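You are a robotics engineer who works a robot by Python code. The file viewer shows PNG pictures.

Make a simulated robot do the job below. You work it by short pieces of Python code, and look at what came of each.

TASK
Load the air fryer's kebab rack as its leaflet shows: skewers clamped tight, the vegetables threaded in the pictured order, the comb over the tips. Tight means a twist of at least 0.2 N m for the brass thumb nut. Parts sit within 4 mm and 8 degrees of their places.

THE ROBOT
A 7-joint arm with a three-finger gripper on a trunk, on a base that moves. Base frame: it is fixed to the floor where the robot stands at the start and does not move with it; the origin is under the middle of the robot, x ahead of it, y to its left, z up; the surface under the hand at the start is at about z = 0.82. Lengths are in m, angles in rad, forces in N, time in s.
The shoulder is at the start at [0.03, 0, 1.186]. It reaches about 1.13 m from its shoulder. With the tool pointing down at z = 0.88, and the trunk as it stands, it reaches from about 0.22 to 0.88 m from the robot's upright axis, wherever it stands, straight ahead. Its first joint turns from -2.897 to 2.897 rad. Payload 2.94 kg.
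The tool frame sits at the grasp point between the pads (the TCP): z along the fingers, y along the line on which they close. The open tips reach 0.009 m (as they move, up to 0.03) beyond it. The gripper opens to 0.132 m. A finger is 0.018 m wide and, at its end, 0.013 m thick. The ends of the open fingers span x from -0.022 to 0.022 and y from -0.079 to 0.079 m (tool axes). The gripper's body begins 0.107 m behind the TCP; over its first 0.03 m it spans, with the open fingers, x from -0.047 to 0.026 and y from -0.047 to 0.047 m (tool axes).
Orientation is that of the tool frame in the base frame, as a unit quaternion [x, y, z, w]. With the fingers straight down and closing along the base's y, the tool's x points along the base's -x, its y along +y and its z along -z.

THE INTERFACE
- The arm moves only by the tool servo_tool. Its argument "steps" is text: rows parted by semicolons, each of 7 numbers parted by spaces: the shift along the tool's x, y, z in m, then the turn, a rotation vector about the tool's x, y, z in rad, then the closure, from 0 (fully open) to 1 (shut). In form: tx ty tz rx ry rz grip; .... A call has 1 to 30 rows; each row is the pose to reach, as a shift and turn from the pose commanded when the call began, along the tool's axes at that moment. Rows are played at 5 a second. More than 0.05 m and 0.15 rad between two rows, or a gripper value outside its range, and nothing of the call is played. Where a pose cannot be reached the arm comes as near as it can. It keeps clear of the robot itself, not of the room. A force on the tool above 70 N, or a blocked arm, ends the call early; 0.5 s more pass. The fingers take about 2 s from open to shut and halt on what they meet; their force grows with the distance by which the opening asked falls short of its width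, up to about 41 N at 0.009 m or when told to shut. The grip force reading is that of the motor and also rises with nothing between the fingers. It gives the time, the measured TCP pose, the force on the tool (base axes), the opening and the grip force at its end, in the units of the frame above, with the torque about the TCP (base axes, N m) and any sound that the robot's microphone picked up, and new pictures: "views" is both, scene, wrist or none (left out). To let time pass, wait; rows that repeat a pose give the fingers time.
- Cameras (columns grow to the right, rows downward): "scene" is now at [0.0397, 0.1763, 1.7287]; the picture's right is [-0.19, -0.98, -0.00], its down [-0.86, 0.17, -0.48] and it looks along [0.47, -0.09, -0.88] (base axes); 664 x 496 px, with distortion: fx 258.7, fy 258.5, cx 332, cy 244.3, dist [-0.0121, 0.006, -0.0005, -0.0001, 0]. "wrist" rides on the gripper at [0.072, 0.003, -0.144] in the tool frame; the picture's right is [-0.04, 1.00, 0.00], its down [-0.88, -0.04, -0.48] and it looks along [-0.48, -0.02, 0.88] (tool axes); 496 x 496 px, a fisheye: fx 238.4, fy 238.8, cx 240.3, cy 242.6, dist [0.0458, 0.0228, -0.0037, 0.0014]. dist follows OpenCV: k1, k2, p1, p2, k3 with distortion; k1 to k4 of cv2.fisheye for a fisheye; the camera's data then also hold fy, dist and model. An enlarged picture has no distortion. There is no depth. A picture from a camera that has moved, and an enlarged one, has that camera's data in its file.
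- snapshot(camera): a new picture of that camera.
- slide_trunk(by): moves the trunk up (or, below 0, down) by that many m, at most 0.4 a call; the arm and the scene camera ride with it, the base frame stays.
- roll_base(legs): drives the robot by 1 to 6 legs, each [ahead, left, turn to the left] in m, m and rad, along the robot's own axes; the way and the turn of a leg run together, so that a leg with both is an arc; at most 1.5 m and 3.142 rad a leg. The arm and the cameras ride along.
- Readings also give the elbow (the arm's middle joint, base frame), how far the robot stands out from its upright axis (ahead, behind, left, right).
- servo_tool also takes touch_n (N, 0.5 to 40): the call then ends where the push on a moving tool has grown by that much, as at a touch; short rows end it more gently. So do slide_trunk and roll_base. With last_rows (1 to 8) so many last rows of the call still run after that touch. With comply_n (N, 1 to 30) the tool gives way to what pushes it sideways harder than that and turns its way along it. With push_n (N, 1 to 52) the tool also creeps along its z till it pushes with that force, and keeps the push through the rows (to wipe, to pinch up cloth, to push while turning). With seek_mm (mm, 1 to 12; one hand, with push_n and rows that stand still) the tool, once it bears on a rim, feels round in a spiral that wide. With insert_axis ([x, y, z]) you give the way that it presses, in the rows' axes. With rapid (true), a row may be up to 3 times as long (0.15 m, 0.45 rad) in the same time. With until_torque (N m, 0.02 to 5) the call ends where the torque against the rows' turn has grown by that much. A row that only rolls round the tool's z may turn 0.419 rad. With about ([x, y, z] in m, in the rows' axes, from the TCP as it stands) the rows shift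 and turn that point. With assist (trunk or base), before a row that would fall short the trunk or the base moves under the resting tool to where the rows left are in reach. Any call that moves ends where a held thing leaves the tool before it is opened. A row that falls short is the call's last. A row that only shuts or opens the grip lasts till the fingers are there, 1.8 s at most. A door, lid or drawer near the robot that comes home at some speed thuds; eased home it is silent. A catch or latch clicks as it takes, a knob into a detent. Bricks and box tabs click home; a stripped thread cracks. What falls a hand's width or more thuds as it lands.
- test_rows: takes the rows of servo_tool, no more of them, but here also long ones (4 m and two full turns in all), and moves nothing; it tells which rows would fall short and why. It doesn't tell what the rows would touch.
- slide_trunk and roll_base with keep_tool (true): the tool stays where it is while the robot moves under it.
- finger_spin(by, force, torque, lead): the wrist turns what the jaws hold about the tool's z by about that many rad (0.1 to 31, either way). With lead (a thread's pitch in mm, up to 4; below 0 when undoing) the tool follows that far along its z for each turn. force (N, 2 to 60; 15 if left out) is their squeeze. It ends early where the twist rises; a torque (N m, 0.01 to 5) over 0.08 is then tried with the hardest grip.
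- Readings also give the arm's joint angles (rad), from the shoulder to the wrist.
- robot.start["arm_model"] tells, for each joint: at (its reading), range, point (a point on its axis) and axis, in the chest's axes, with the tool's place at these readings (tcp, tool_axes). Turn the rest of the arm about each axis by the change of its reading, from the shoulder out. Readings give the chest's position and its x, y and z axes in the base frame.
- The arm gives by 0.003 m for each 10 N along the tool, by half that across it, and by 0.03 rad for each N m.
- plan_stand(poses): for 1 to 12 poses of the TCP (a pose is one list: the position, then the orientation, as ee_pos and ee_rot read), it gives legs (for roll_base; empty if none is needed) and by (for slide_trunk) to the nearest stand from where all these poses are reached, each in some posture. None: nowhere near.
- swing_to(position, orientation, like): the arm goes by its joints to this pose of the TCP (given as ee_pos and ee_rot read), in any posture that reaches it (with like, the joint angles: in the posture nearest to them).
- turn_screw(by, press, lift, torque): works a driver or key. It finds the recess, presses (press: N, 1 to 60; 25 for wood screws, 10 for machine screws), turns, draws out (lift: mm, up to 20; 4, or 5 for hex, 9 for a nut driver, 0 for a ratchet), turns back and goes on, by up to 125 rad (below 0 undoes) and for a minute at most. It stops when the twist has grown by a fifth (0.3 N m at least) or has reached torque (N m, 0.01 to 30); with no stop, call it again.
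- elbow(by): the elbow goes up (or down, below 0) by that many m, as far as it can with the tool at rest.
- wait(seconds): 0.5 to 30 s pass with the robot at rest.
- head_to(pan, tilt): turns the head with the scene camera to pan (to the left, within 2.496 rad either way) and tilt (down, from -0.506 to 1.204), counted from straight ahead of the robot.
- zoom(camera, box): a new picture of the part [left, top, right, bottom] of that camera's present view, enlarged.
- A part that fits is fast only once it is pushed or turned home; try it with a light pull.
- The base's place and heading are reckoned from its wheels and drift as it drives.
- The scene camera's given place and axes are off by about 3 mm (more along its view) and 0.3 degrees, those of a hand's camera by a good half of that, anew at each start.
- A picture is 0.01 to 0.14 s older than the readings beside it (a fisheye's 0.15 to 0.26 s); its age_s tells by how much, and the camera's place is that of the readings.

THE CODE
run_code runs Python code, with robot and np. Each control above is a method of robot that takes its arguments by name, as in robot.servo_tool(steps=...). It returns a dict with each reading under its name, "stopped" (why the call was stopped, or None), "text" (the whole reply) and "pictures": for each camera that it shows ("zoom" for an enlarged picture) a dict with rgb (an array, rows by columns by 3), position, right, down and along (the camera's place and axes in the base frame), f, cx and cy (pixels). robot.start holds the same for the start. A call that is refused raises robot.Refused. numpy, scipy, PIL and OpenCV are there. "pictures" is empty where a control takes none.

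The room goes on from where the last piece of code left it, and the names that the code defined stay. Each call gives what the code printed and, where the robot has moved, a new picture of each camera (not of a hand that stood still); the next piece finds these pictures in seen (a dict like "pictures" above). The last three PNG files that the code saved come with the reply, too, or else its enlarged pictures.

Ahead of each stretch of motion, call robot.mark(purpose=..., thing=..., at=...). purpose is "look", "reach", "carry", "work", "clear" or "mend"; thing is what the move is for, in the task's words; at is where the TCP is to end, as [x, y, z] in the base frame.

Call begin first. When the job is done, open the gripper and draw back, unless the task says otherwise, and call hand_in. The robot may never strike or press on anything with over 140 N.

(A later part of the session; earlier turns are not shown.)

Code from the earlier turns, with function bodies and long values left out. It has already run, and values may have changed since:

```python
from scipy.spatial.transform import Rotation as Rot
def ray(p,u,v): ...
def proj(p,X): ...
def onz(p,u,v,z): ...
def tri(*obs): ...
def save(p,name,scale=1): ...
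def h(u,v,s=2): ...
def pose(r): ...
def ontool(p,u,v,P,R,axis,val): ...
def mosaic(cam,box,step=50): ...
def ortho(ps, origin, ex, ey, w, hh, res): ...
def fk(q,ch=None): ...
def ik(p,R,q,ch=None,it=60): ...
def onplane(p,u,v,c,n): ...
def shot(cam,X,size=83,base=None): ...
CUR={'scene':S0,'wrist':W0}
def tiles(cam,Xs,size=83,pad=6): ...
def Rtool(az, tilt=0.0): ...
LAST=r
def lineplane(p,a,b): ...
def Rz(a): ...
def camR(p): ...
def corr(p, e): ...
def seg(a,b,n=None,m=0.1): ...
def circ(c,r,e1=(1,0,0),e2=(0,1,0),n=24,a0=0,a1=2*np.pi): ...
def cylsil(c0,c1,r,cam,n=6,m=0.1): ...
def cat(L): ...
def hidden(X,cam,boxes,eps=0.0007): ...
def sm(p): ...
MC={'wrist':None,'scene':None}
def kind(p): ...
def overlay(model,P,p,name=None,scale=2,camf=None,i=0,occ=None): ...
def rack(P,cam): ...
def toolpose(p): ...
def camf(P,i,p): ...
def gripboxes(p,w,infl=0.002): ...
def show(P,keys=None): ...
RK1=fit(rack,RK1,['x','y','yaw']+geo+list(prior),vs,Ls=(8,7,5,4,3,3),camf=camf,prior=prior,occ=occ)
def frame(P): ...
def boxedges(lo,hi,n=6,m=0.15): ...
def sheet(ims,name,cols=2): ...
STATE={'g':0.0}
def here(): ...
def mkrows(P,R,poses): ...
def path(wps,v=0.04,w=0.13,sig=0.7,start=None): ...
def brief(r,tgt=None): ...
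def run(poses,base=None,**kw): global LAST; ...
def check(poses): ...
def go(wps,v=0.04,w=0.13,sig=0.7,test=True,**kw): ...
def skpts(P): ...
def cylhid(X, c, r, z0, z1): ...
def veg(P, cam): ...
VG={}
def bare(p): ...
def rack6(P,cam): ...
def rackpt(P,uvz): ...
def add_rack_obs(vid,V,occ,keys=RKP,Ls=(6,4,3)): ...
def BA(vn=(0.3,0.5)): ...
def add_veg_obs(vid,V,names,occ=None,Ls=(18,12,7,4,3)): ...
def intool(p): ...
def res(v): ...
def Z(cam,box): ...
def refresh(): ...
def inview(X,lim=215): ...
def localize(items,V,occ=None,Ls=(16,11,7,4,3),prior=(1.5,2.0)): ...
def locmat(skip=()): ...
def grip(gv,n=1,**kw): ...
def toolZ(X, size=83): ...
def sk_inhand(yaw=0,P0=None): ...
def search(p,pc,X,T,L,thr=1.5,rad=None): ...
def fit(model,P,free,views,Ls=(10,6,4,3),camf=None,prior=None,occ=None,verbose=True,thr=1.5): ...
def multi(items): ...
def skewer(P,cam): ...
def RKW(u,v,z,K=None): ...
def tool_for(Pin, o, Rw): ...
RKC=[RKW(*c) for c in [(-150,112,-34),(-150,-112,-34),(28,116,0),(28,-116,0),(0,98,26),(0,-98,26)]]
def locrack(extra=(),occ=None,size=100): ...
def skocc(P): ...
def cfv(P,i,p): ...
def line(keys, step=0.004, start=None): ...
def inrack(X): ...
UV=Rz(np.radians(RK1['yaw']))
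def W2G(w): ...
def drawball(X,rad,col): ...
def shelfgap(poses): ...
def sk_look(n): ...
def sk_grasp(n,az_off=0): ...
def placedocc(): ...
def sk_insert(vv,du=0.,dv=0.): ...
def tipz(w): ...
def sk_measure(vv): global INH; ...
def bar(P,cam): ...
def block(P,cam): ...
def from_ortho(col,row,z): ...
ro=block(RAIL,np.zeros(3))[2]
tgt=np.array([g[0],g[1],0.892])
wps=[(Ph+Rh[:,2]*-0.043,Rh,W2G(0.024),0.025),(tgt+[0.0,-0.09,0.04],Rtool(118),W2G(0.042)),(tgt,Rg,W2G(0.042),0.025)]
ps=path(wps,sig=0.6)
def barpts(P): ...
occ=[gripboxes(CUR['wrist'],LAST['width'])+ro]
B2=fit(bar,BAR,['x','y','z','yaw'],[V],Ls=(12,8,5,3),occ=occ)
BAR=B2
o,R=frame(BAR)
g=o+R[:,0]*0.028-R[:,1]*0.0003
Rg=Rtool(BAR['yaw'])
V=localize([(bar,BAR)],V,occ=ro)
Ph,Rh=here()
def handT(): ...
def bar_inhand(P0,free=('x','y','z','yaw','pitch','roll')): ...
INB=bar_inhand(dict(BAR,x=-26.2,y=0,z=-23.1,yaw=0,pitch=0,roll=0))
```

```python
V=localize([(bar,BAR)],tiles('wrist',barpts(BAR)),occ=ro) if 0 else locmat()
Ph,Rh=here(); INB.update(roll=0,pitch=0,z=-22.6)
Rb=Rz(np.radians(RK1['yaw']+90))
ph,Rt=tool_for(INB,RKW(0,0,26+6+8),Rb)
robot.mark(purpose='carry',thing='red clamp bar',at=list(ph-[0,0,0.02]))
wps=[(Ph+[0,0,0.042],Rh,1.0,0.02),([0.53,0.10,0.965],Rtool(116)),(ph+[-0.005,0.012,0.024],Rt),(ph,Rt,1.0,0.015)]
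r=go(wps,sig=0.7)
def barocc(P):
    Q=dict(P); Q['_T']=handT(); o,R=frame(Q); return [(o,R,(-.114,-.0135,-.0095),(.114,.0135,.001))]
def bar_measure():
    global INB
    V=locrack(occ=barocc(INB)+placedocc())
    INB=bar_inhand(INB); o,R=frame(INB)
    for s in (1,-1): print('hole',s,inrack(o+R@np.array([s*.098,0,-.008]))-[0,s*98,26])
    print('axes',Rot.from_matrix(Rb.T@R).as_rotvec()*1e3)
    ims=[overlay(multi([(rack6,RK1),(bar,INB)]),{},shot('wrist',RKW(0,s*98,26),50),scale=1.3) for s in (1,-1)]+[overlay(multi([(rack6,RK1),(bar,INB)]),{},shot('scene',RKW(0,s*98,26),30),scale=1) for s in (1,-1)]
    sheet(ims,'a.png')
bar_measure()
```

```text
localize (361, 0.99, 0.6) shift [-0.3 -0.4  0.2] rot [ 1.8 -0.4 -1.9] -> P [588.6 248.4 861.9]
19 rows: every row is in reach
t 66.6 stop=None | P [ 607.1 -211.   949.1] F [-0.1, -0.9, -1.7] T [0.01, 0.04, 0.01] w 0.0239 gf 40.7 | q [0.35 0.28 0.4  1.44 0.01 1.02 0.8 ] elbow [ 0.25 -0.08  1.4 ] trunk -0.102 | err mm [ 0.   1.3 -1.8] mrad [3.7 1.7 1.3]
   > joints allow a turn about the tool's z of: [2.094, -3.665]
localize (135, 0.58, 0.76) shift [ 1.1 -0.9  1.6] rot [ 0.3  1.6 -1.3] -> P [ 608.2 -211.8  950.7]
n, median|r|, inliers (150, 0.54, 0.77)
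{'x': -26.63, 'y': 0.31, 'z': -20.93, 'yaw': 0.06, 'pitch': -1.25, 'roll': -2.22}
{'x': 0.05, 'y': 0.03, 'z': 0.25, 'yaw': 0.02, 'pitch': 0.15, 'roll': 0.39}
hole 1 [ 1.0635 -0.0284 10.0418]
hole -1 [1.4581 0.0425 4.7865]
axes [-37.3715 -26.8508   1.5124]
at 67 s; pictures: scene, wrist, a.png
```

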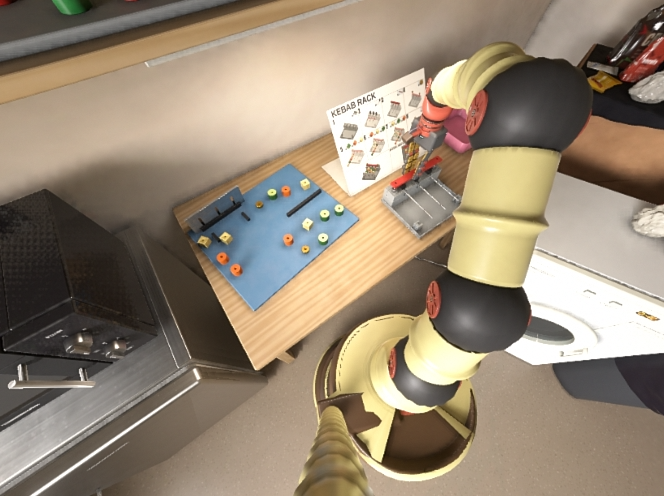

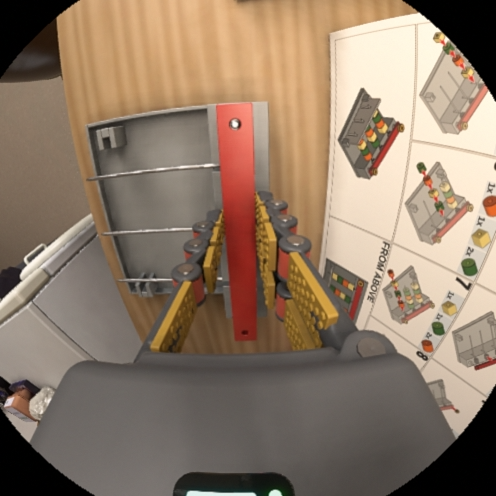

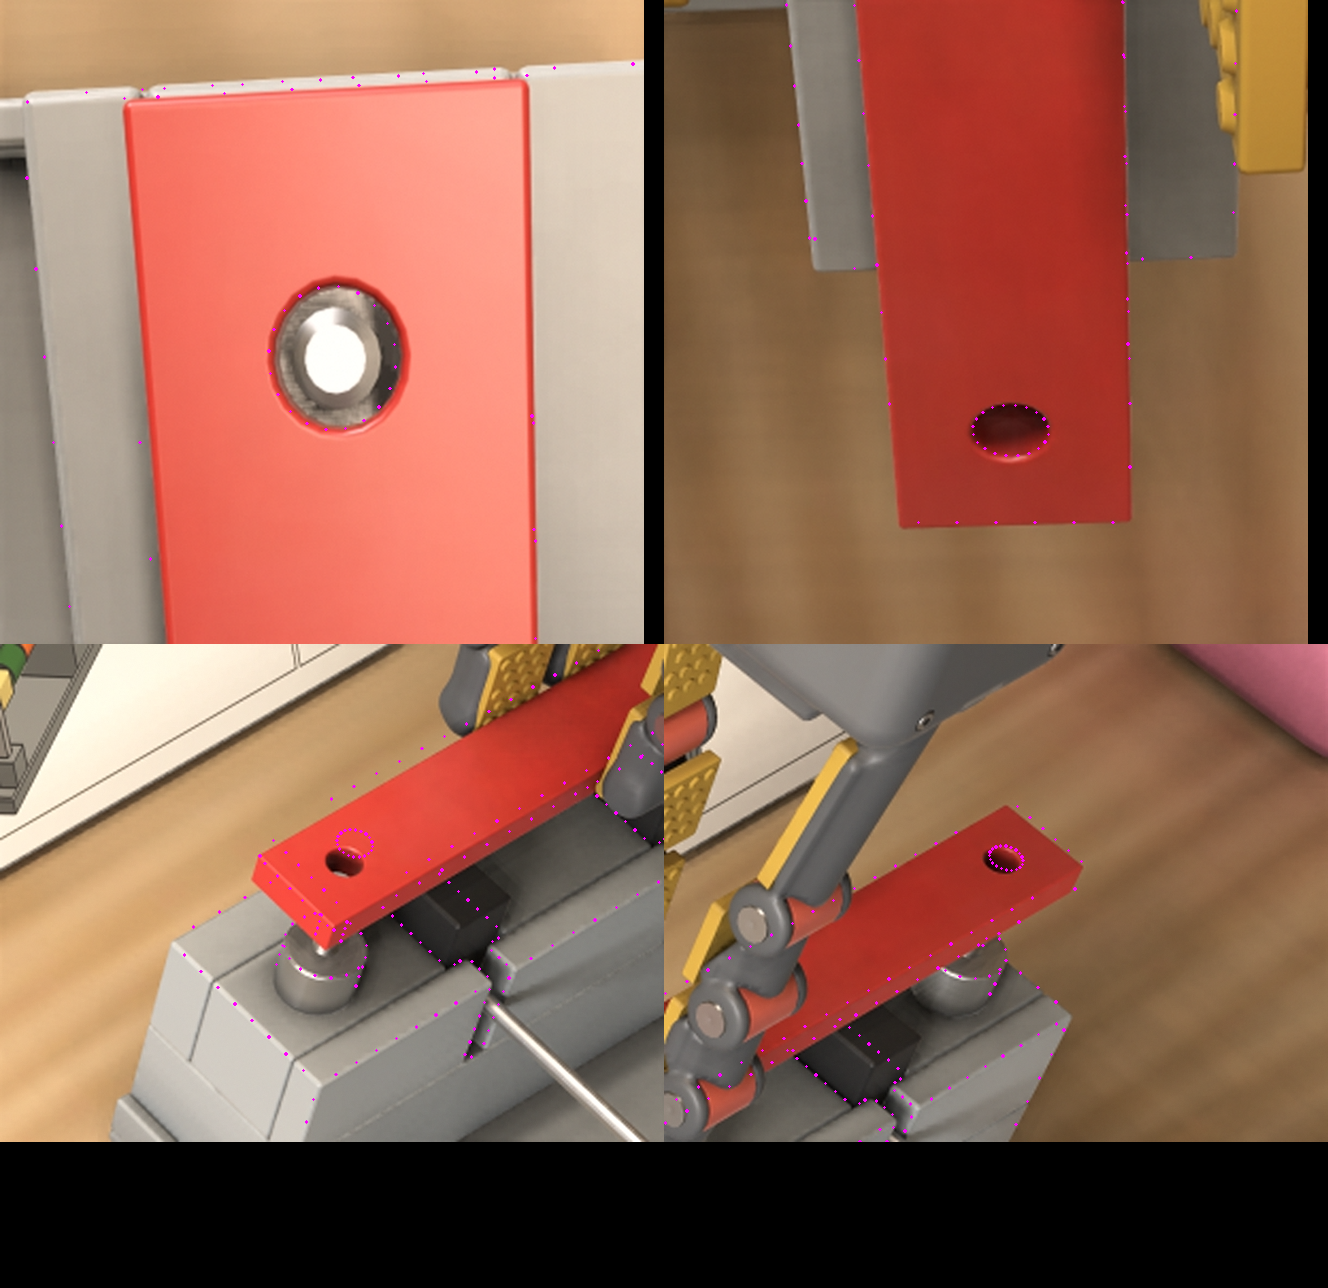

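```python
def locscene(occ=(),pts=None):
    V=tiles('scene',pts or RKC,70); P={'d%d'%k:0. for k in range(6)}
    cf=lambda P,i,p:corr(corr(p,[P['d%d'%k] for k in range(6)]),MC['scene'])
    P=fit(multi([(rack6,RK1)]),P,list(P),[V],Ls=(5,3,3),camf=cf,prior={'d%d'%k:(0,(1,.7)[k//3]) for k in range(6)},occ=[gripboxes(CUR['wrist'],LAST['width'],.006)+list(occ)],verbose=False)
    d=[P['d%d'%k] for k in range(6)]; print('scene loc',P['_q'],np.round(d,2)); return [corr(p,d) for p in V],d
def bar_measure():
    global INB
    V=locrack(occ=barocc(INB)+placedocc()); Vs,ds=locscene(barocc(INB)+placedocc())
    P=dict(INB); P.update(z=-22.6,pitch=0,roll=0,th=7.6,hr=3.85,hw=11.95); P['_T']=handT(); Vw=tiles('wrist',barpts(P)); occ=[gripboxes(CUR['wrist'],0.026,0.0),gripboxes(CUR['wrist'],0.024,0.003)]
    free=['x','y','z','yaw','pitch','roll']
    P=fit(bar,P,free,[Vw,Vs],Ls=(10,7,5,3,3),occ=occ,prior=dict(z=1,roll=1,pitch=1)); show(P,free); INB=P; o,R=frame(INB)
    for s in (1,-1): print('hole',s,inrack(o+R@np.array([s*.098,0,-.008]))-[0,s*98,26])
    print('axes',Rot.from_matrix(Rb.T@R).as_rotvec()*1e3)
    ims=[overlay(multi([(rack6,RK1),(bar,INB)]),{},shot('wrist',RKW(0,s*98,26),50),scale=1.3) for s in (1,-1)]+[overlay(multi([(rack6,RK1),(bar,INB)]),{},corr(shot('scene',RKW(0,s*98,26),30),ds),scale=1) for s in (1,-1)]
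    sheet(ims,'a.png')
bar_measure()
```

```text
localize (135, 0.54, 0.76) shift [ 0.1 -0.2 -0.1] rot [ 0.8  0.8 -0.3] -> P [ 608.2 -212.   950.6]
scene loc (205, 0.66, 0.71) [-0.15 -0.29 -0.1  -0.12  0.09  0.29]
n, median|r|, inliers (278, 0.49, 0.75)
{'x': -26.04, 'y': 0.12, 'z': -23.17, 'yaw': 0.01, 'pitch': 0.29, 'roll': -0.61}
hole 1 [1.0952 0.2555 5.1297]
hole -1 [1.2682 0.2557 4.9239]
axes [-8.8909 -1.0543  0.878 ]
at 67 s; pictures: a.png
```

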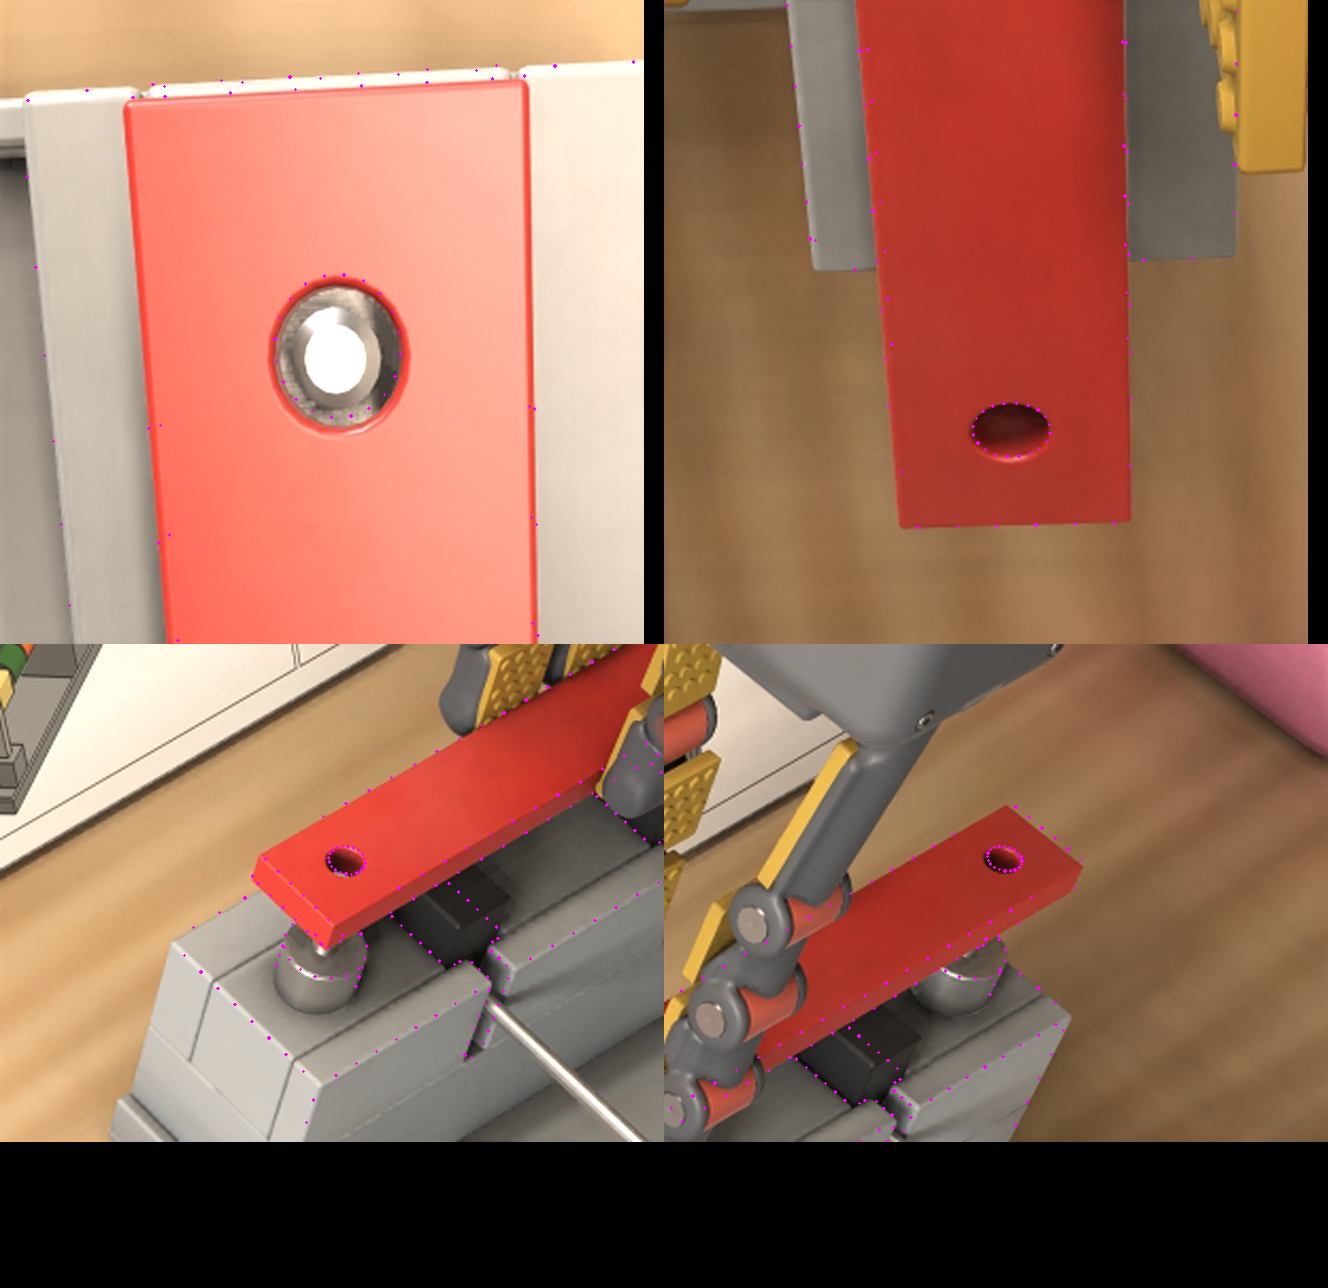

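```python
Ph,Rh=here()
p1=Ph+UV@np.array([-0.7,-0.1,-2.5])*1e-3; p2=p1+[0,0,-0.021]
r=run([(p1,Rh,1.0)]+line([(p2,Rh,1.0)],0.0035,start=(p1,Rh)),touch_n=6); bar_measure()
```

```text
t 68.8 stop=stopped in row 7: the force on the tool changed by as much as was asked; the commanded pose now lies on the row's line, as far along as the tool got | P [ 606.4 -213.2  930.6] F [0.4, -0.4, -0.3] T [0.03, 0.01, 0.02] w 0.0239 gf 41.1 | q [0.36 0.29 0.42 1.44 0.01 0.99 0.79] elbow [ 0.26 -0.09  1.4 ] trunk -0.102 | err mm [-1.2 -0.8  3.5] mrad [-1.4 -2.1  2. ]
   > joints allow a turn about the tool's z of: [2.094, -3.665]
   > stopped in row 7: the force on the tool changed by as much as was asked; the commanded pose now lies on the row's line, as far along as the tool got
localize (155, 0.67, 0.68) shift [1.  0.3 1.2] rot [ 1.2  3.1 -2.7] -> P [ 607.4 -212.9  931.8]
scene loc (187, 0.56, 0.75) [-0.15 -0.23  0.17 -0.13  0.12  0.08]
n, median|r|, inliers (285, 0.8, 0.73)
{'x': -26.64, 'y': 0.19, 'z': -23.78, 'yaw': 0.02, 'pitch': 0.35, 'roll': -0.52}
hole 1 [ -0.1196  -0.8429 -14.3736]
hole -1 [ -0.0478  -0.8429 -14.4196]
axes [-6.2444 -0.2359  0.3656]
at 69 s; pictures: scene, wrist, a.png
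```

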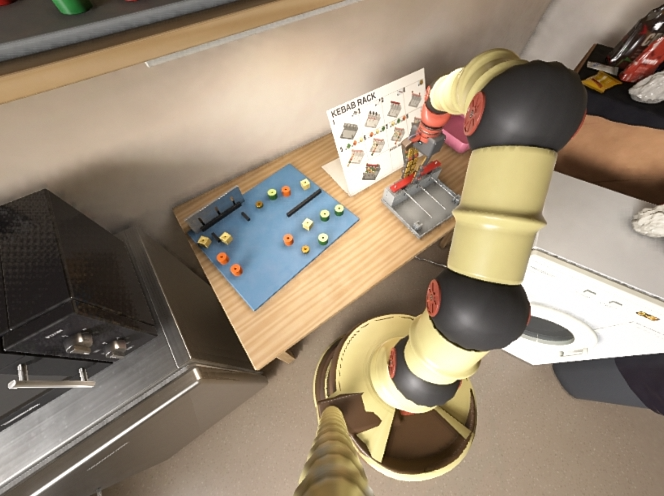

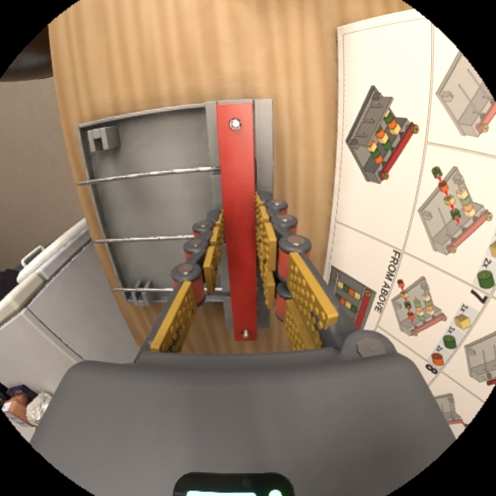

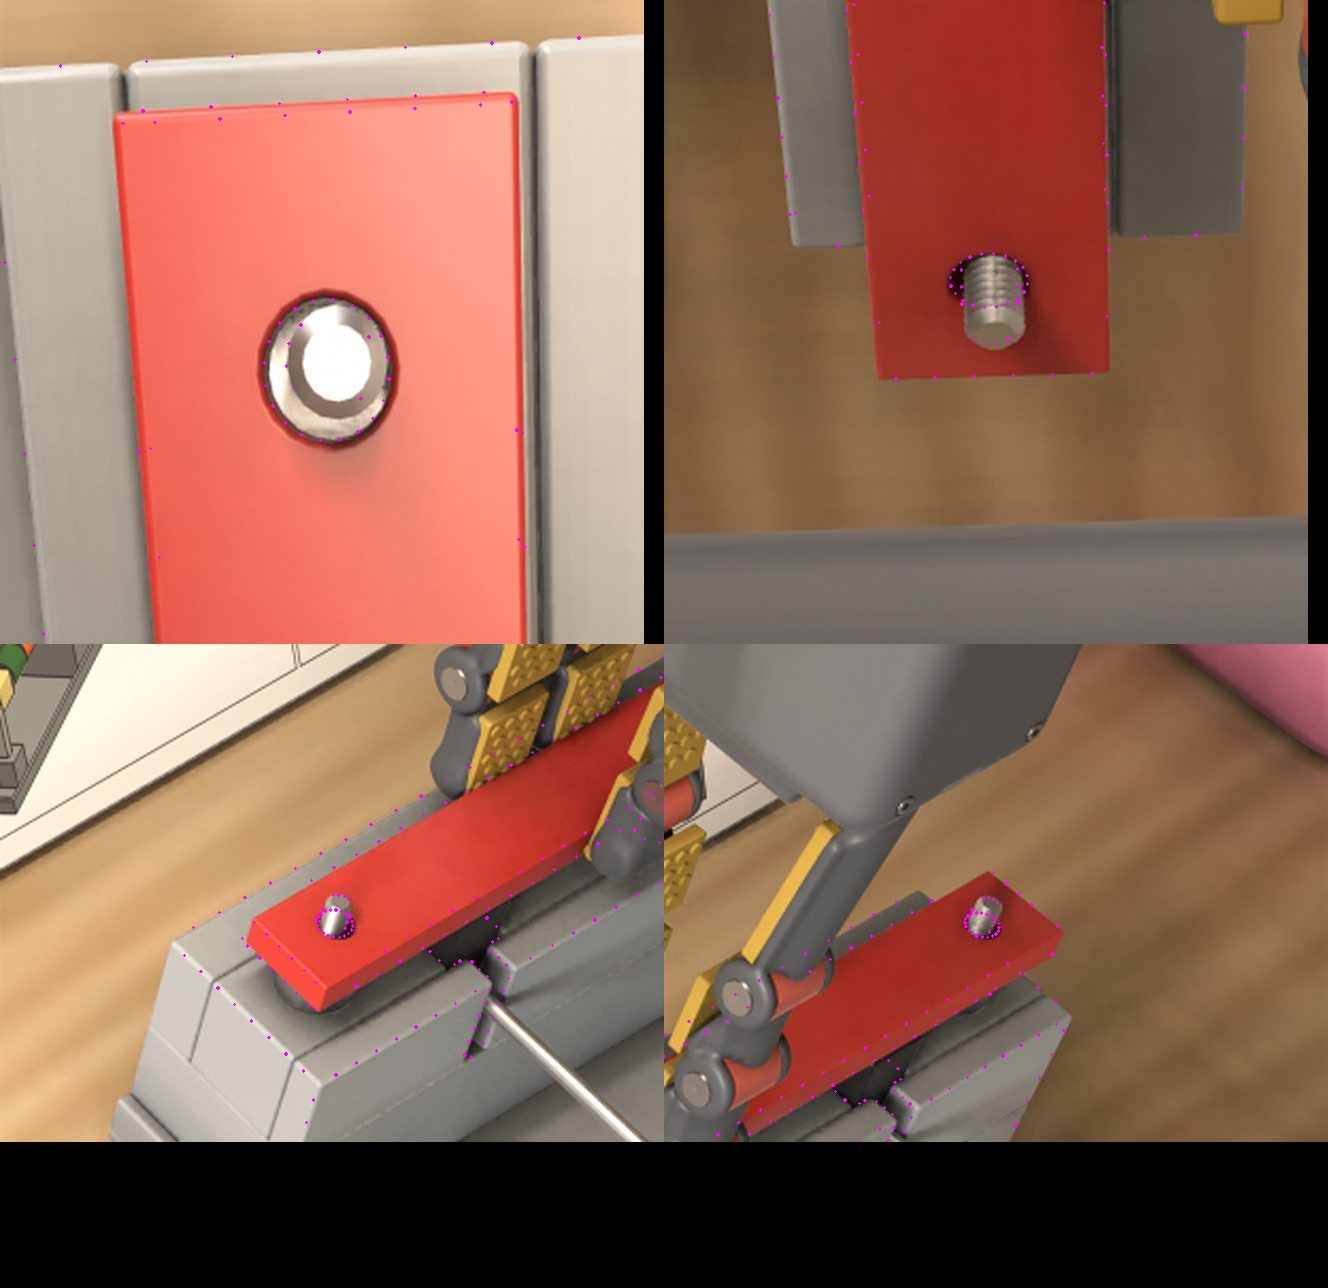

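```python
Ph,Rh=here(); o,R=frame(INB)
BARW=dict(BAR,x=o[0]*1e3,y=o[1]*1e3,z=RK1['zt']+20,yaw=RK1['yaw']+90,th=7.6,hr=3.85,hw=11.95)
robot.mark(purpose='clear',thing='red clamp bar',at=list(Ph+[0,0,0.03]))
r=run([(Ph,Rh,W2G(0.036))])
def nutfit(n,views,occ=None,free=('x','y'),Ls=(8,5,3)):
    P=fit(veg,VG[n],list(free),views,Ls=Ls,occ=occ); show(P,free); return P
for n in ('N1','N2'):
    VG[n].update(z=843.5,H=12.5,r=11.7,hr=3.0,hd=0.7)
    s=shot('scene',frame(VG[n])[0],40); P=nutfit(n,[[s]]); VG[n]=P
n='N1'; tgt=np.array([VG[n]['x']*1e-3,VG[n]['y']*1e-3,0.895]); Rg=Rtool(150)
robot.mark(purpose='reach',thing='brass thumb nut',at=[tgt[0],tgt[1],0.864])
wps=[(Ph+[0,0,0.032],Rh,W2G(0.036),0.025),(tgt+[0.03,-0.08,0.035],Rtool(145),W2G(0.04)),(tgt,Rg,W2G(0.04),0.025)]
r=run(path(wps,sig=0.6,start=(Ph,Rh)),base=(Ph,Rh))
V=locmat()
w=shot('wrist',frame(VG[n])[0],60); s=shot('scene',frame(VG[n])[0],40)
P=nutfit(n,[[w]],occ=[gripboxes(CUR['wrist'],LAST['width'])])
sheet([overlay(veg,P,w,scale=1.5),overlay(veg,P,s,scale=1.2)],'a.png')
```

```text
t 69.8 stop=None | P [ 605.1 -212.3  929.5] F [0.1, 0.1, 0.8] T [-0.02, 0.01, 0.0] w 0.0361 gf 0.0 | q [0.36 0.29 0.42 1.45 0.01 0.99 0.79] elbow [ 0.26 -0.09  1.4 ] trunk -0.102 | err mm [-2.3  0.6 -2.4] mrad [ 1.3 -3.4  1.2]
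   > mean force: [-0.08, -0.2, -0.17]
   > joints allow a turn about the tool's z of: [2.094, -3.665]
n, median|r|, inliers (80, 0.8, 0.62)
{'x': 437.22, 'y': 184.84}
n, median|r|, inliers (71, 1.15, 0.51)
{'x': 648.06, 'y': 320.23}
t 74.1 stop=None | P [436.7 183.7 889.5] F [-0.1, 0.2, 0.0] T [0.02, 0.03, 0.01] w 0.0399 gf 0.0 | q [-0.42 -0.07  0.57  1.89 -0.01  0.74  0.96] elbow [0.15 0.05 1.43] trunk -0.102 | err mm [-0.5 -1.2 -5.5] mrad [-2.  -8.   0.9]
   > joints allow a turn about the tool's z of: [1.92, -3.84]
localize (254, 0.68, 0.74) shift [ 0.3 -1.   2.5] rot [ 0.6  0.7 -0.6] -> P [437.  182.7 892. ]
n, median|r|, inliers (53, 1.19, 0.51)
{'x': 436.64, 'y': 184.43}
at 74 s; pictures: scene, wrist, a.png
```

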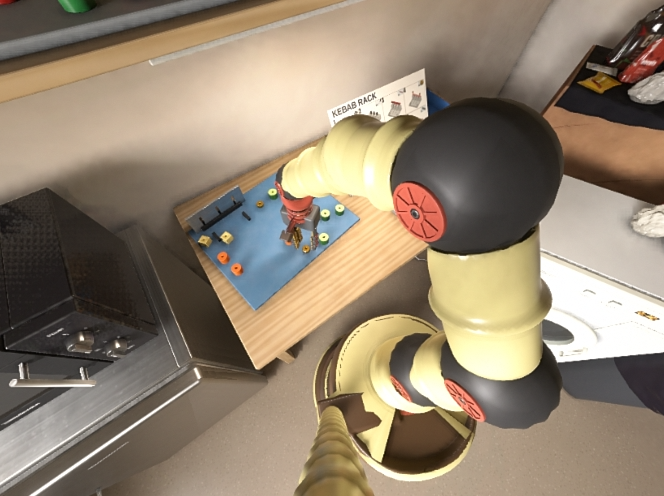

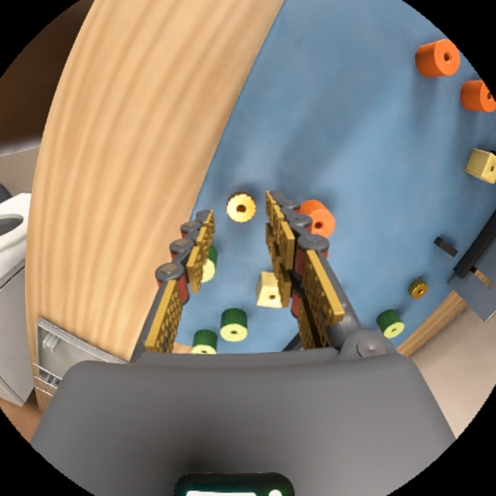

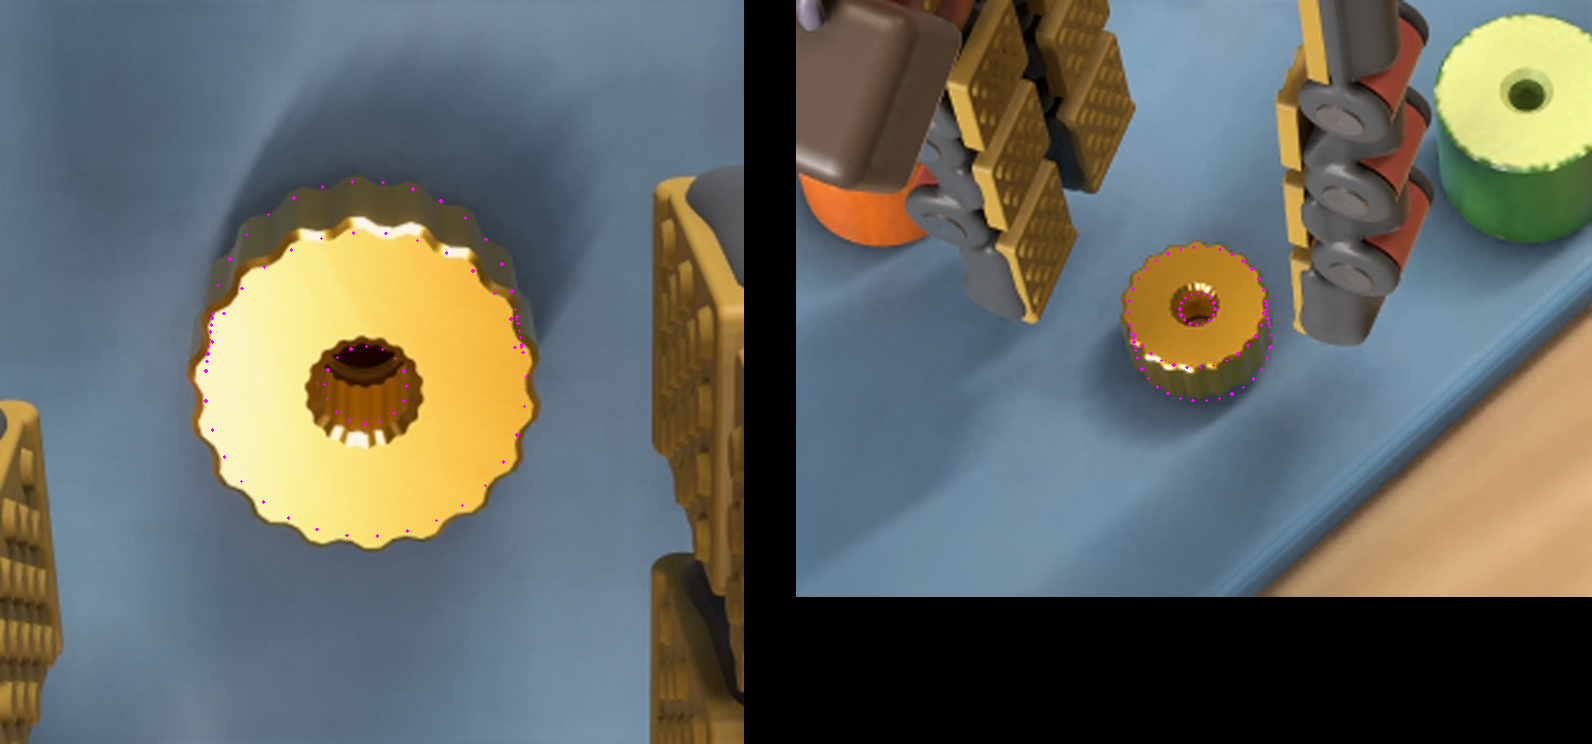

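```python
def nut(P,cam):
    o,R=frame(P); c=(cam-o)@R*1e3; r,H=P['r'],P['H']
    L=[circ((0,0,0),P['hr'],n=40),circ((0,0,-.3),r,n=70),circ((0,0,-H+.3),r,n=70)]; X,T=cat(L); vis=~cylhid(X,c,r,-H,0)
    a=np.arctan2(c[1],c[0]); vis[40:110]&=np.cos(np.arctan2(X[40:110,1],X[40:110,0])-a)<0.35; vis[:40]=True
    return o+X@R.T*1e-3,T@R.T,[],vis
P=dict(P,r=12.6,hr=4.2,H=13,z=844); oc=gripboxes(CUR['wrist'],LAST['width'])
P=fit(nut,P,['x','y','z','r','hr','H'],[[w],[s]],Ls=(8,6,5,4),occ=[oc,oc]); show(P); print(P['_sd'])
NUT=dict(P); VG[n].update(x=P['x'],y=P['y'],z=P['z'])
sheet([overlay(nut,P,w,scale=1.5),overlay(nut,P,s,scale=1.2)],'b.png')
g=np.array([P['x']*1e-3,P['y']*1e-3,0.8640])
ps=path([(g+[0,0,0.012],Rg,W2G(0.038)),(g,Rg,W2G(0.036))],v=0.012,sig=0.4); r=run(ps+[(g,Rg,W2G(0.019))])
V=locmat()
def nut_inhand(P0,zprior=None,views=None):
    P=dict(P0); P['_T']=handT(); w=shot('wrist',frame(P)[0],60); oc=gripboxes(CUR['wrist'],0.027,0.0)
    P=fit(nut,P,['x','y','z'],[[w]],Ls=(12,8,5,4),occ=[oc],prior=dict(z=zprior or 0.3)); show(P,['x','y','z']); return P,w
z0=NUT['z']-here()[0][2]*1e3
INN,w=nut_inhand(dict(NUT,x=0,y=0,z=z0,yaw=0),(z0,0.5)); overlay(nut,INN,w,'a.png',scale=1.5)
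```

```text
n, median|r|, inliers (243, 0.79, 0.63)
{'x': 435.91, 'y': 184.73, 'z': 846.17, 'yaw': 0.0, 'r': 12.07, 'H': 11.94, 'hr': 4.15, 'hd': 0.7}
{'x': 0.07, 'y': 0.04, 'z': 0.19, 'r': 0.03, 'hr': 0.03, 'H': 0.2}
t 76.4 stop=None | P [435.5 185.  862.5] F [-0.8, 0.2, 0.3] T [0.01, 0.01, 0.02] w 0.0243 gf 19.6 | q [-0.43 -0.03  0.6   1.88 -0.    0.69  0.96] elbow [0.16 0.06 1.43] trunk -0.102 | err mm [-0.5  0.3 -1.5] mrad [-6.5  5.4 -0.4]
   > joints allow a turn about the tool's z of: [1.92, -3.84]
localize (86, 0.4, 0.78) shift [0.5 0.4 1.7] rot [-0.6 -0.8 -0.8] -> P [436.  185.4 864.2]
n, median|r|, inliers (119, 1.17, 0.5)
{'x': -0.17, 'y': -0.2, 'z': -18.2}
at 76 s; pictures: scene, wrist, b.png, a.png
```

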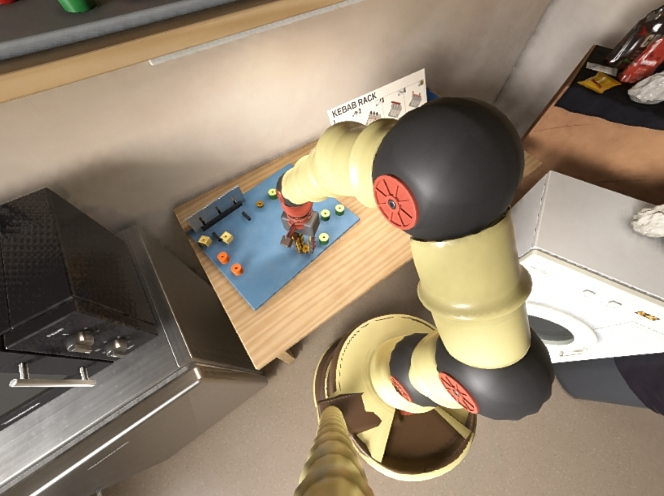

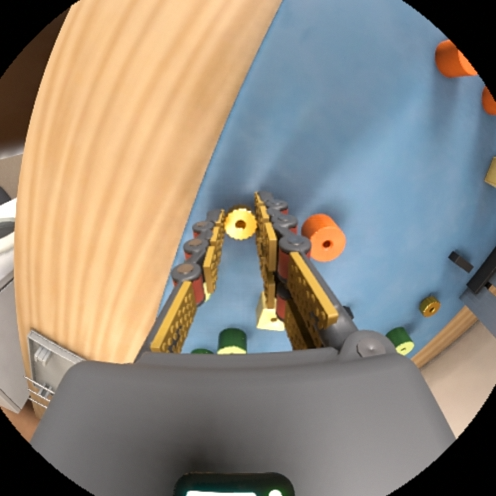

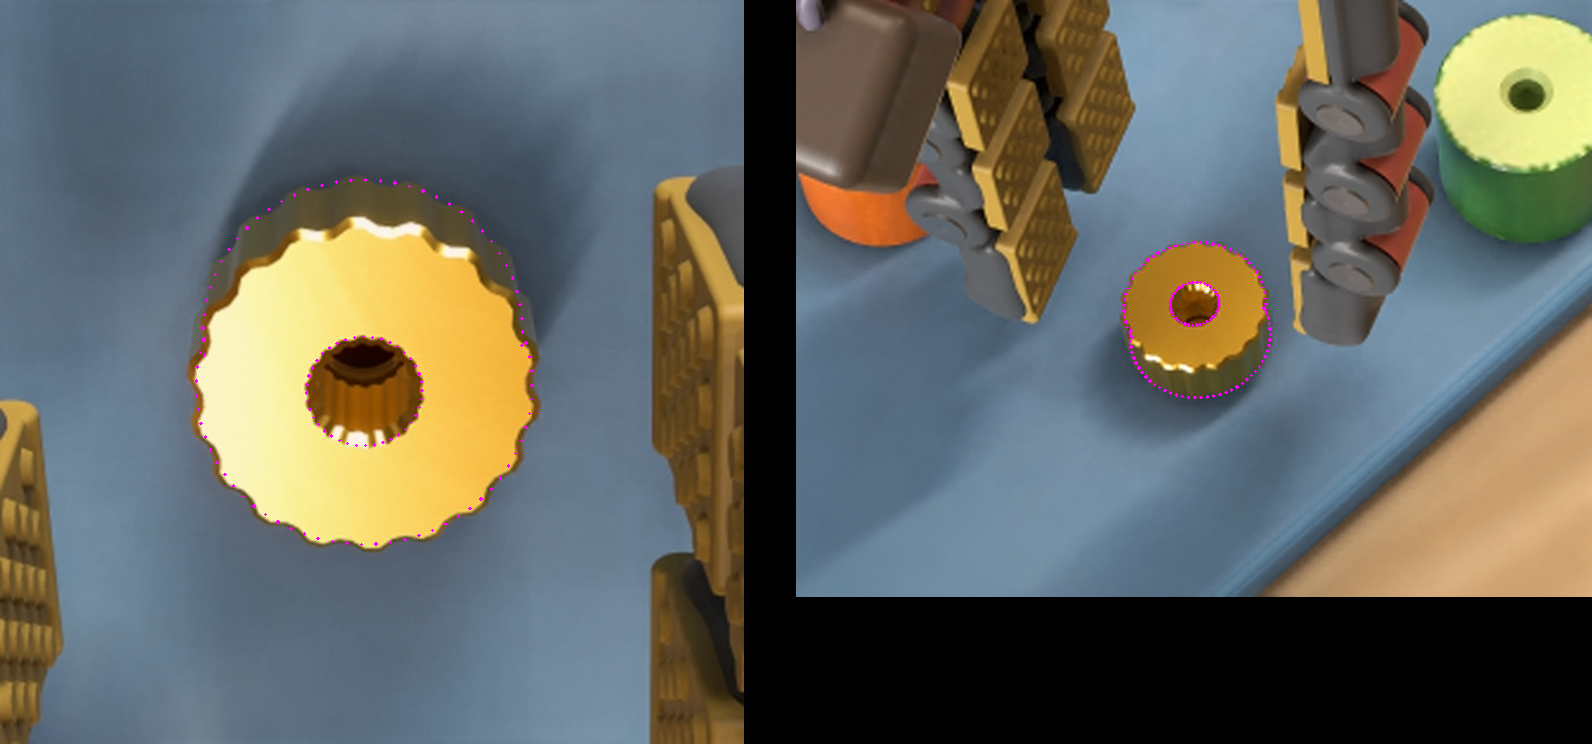

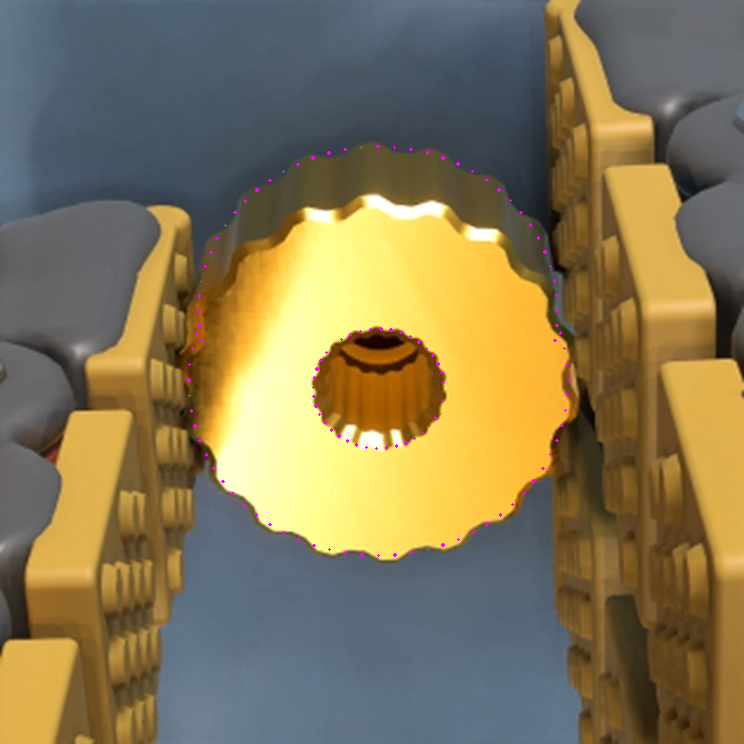

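```python
Ph,Rh=here(); NB=15.3  # nut's top to its lowest point
def nut_target(sv,zb,Rt,du=0,dv=0):
    top=RKW(du,sv+dv,zb+NB); return top-Rt@np.diag([1,-1,-1.])@np.array([INN['x'],INN['y'],INN['z']])*1e-3
Rt=Rtool(150); ph=nut_target(98,26.1+5,Rt)
robot.mark(purpose='carry',thing='brass thumb nut',at=list(ph-[0,0,0.006]))
wps=[(Ph+[0,0,0.04],Rh,None,0.025),(ph+[-0.02,0.045,0.022],Rt),(ph+[0,0,0.014],Rt),(ph,Rt,None,0.012)]
r=go(wps,sig=0.6)
BARW['x'],BARW['y']=RKW(-0.1,-0.6,0)[:2]*1e3
def barwocc():
    o,R=frame(BARW); return [(o,R,(-.113,-.013,-.02),(.113,.013,.0005))]
def nut_measure(sv):
    global INN
    Q=dict(INN); Q['_T']=handT(); o,R=frame(Q); no=[(o,R,(-.014,-.014,-.016),(.014,.014,.001))]
    V=tiles('wrist',RKC,100); V=localize([(rack6,RK1)],V,occ=no+placedocc()+barwocc(),Ls=(12,9,6,4,3))
    Vs,ds=locscene(no+placedocc()+barwocc())
    P=dict(INN); P['_T']=handT(); w=shot('wrist',frame(P)[0],60); s=corr(shot('scene',RKW(0,sv,35),25),ds); oc=gripboxes(CUR['wrist'],0.027,0.0)
    P=fit(nut,P,['x','y','z'],[[w],[s]],Ls=(8,5,4),occ=[oc,oc],prior=dict(z=.5)); show(P,['x','y','z']); INN=P
    o,R=frame(P); print('nut bottom rel. stud top',inrack(o-R[:,2]*NB*1e-3)-[0,sv,26.1],'tilt',R[:,2]*1e3)
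    sheet([overlay(multi([(rack6,RK1),(nut,P)]),{},w,scale=1.5),overlay(multi([(rack6,RK1),(nut,P)]),{},s,scale=1.3)],'a.png')
nut_measure(98)
```

```text
14 rows: every row is in reach
t 80.2 stop=None | P [ 576.1 -144.2  949. ] F [-0.7, 0.8, -0.6] T [-0.01, 0.0, 0.0] w 0.0243 gf 19.6 | q [0.26 0.16 0.44 1.57 0.   0.97 0.26] elbow [ 0.22 -0.05  1.42] trunk -0.102 | err mm [-1.8  2.7 -3.9] mrad [ 1.7 -0.8 -0.3]
   > joints allow a turn about the tool's z of: [2.618, -3.142]
localize (110, 0.64, 0.78) shift [ 2.3 -0.9  1.2] rot [-1.6 -0.   0.2] -> P [ 578.4 -145.1  950.2]
scene loc (201, 0.46, 0.76) [-0.1  -0.09 -0.01 -0.04  0.08  0.06]
n, median|r|, inliers (239, 1.12, 0.51)
{'x': -0.52, 'y': -0.16, 'z': -18.59}
nut bottom rel. stud top [1.4102 1.1241 1.9056] tilt [ -0.7965  -0.0393 999.9997]
at 80 s; pictures: scene, wrist, a.png
```

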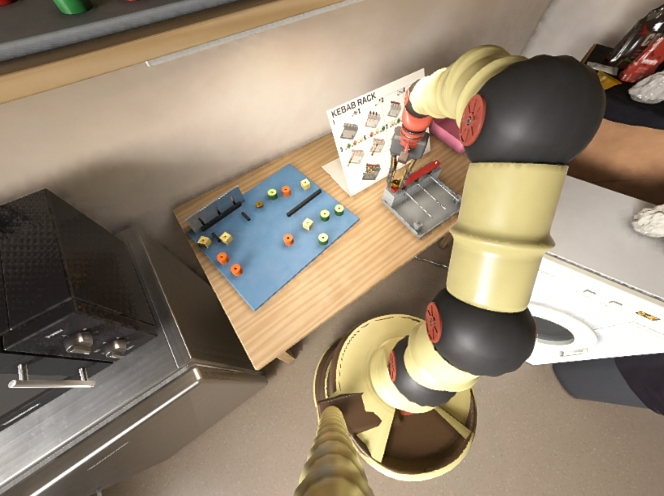

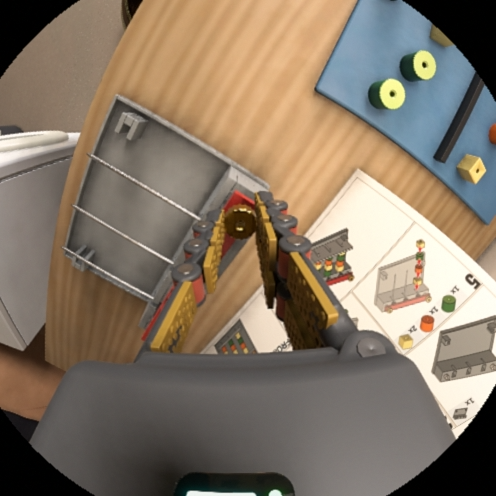

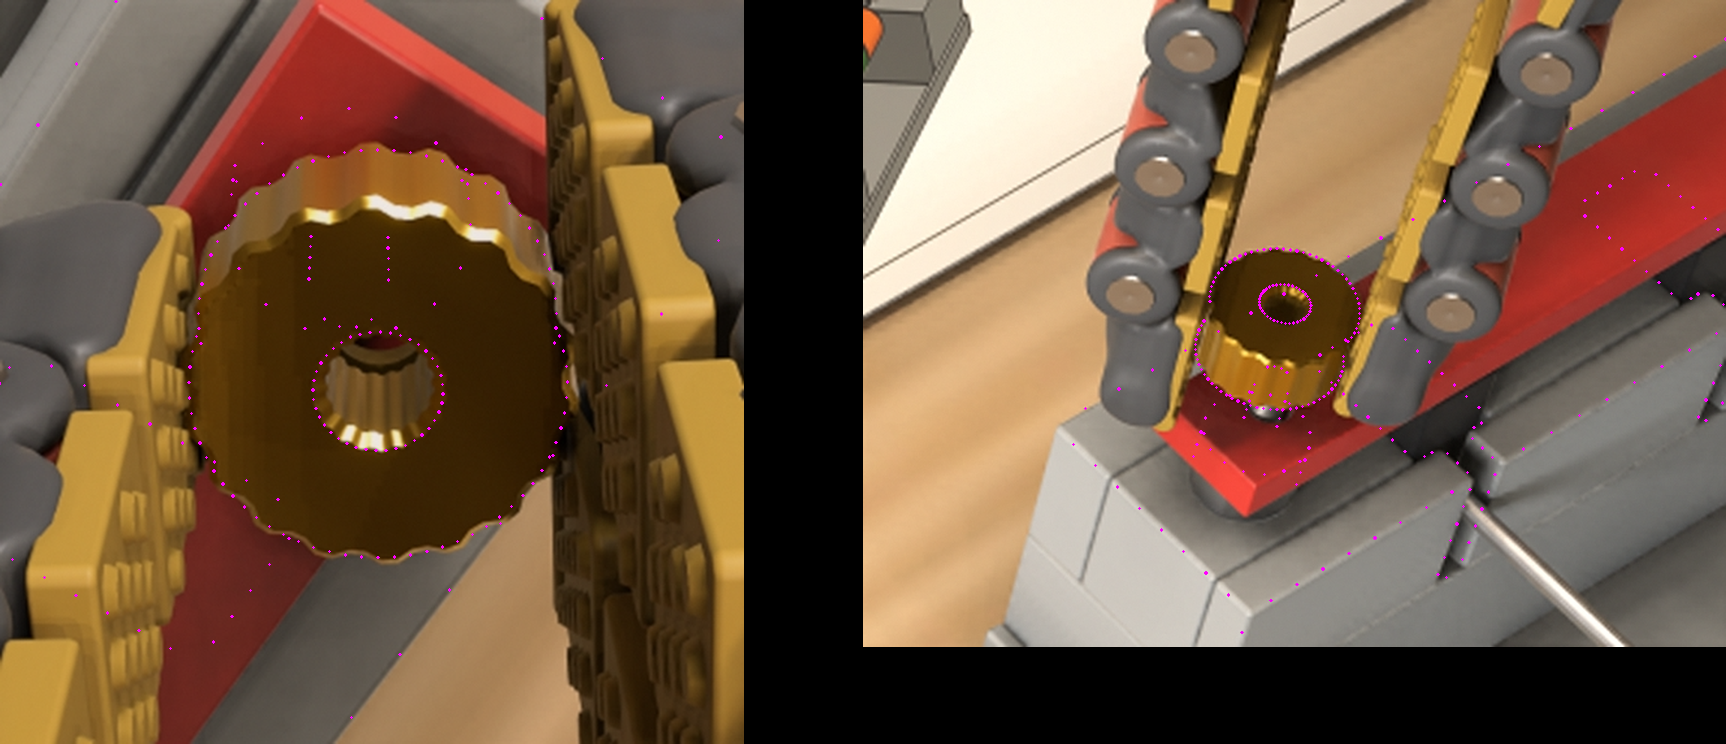

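```python
Ph,Rh=here()
p1=Ph+UV@np.array([-1.2,-1.2,-0.3])*1e-3; p2=p1+[0,0,-0.008]
r=run([(p1,Rh,STATE['g'])]+line([(p2,Rh,STATE['g'])],0.0015,start=(p1,Rh)),touch_n=3); nut_measure(98)
```

```text
t 82.1 stop=stopped in row 7: the force on the tool changed by as much as was asked; the commanded pose now lies on the row's line, as far along as the tool got | P [ 578.  -147.4  945.3] F [1.9, 0.1, -0.3] T [-0.03, -0.06, 0.02] w 0.0243 gf 20.3 | q [0.26 0.15 0.45 1.58 0.   0.95 0.26] elbow [ 0.22 -0.05  1.42] trunk -0.102 | err mm [ 0.2 -0.8  3.4] mrad [ -4.6 -12.7  -0.7]
   > joints allow a turn about the tool's z of: [2.618, -3.142]
   > stopped in row 7: the force on the tool changed by as much as was asked; the commanded pose now lies on the row's line, as far along as the tool got
localize (126, 0.58, 0.72) shift [-0.   1.   0.4] rot [-0.9  0.8  0.5] -> P [ 578.  -146.4  945.7]
scene loc (200, 0.49, 0.78) [ 0.1  -0.12  0.05 -0.04  0.09  0.06]
n, median|r|, inliers (237, 1.5, 0.43)
{'x': 0.83, 'y': -0.23, 'z': -16.42}
nut bottom rel. stud top [ 0.017   0.8756 -0.4102] tilt [-12.6772   5.5283 999.9044]
at 82 s; pictures: scene, wrist, a.png
```

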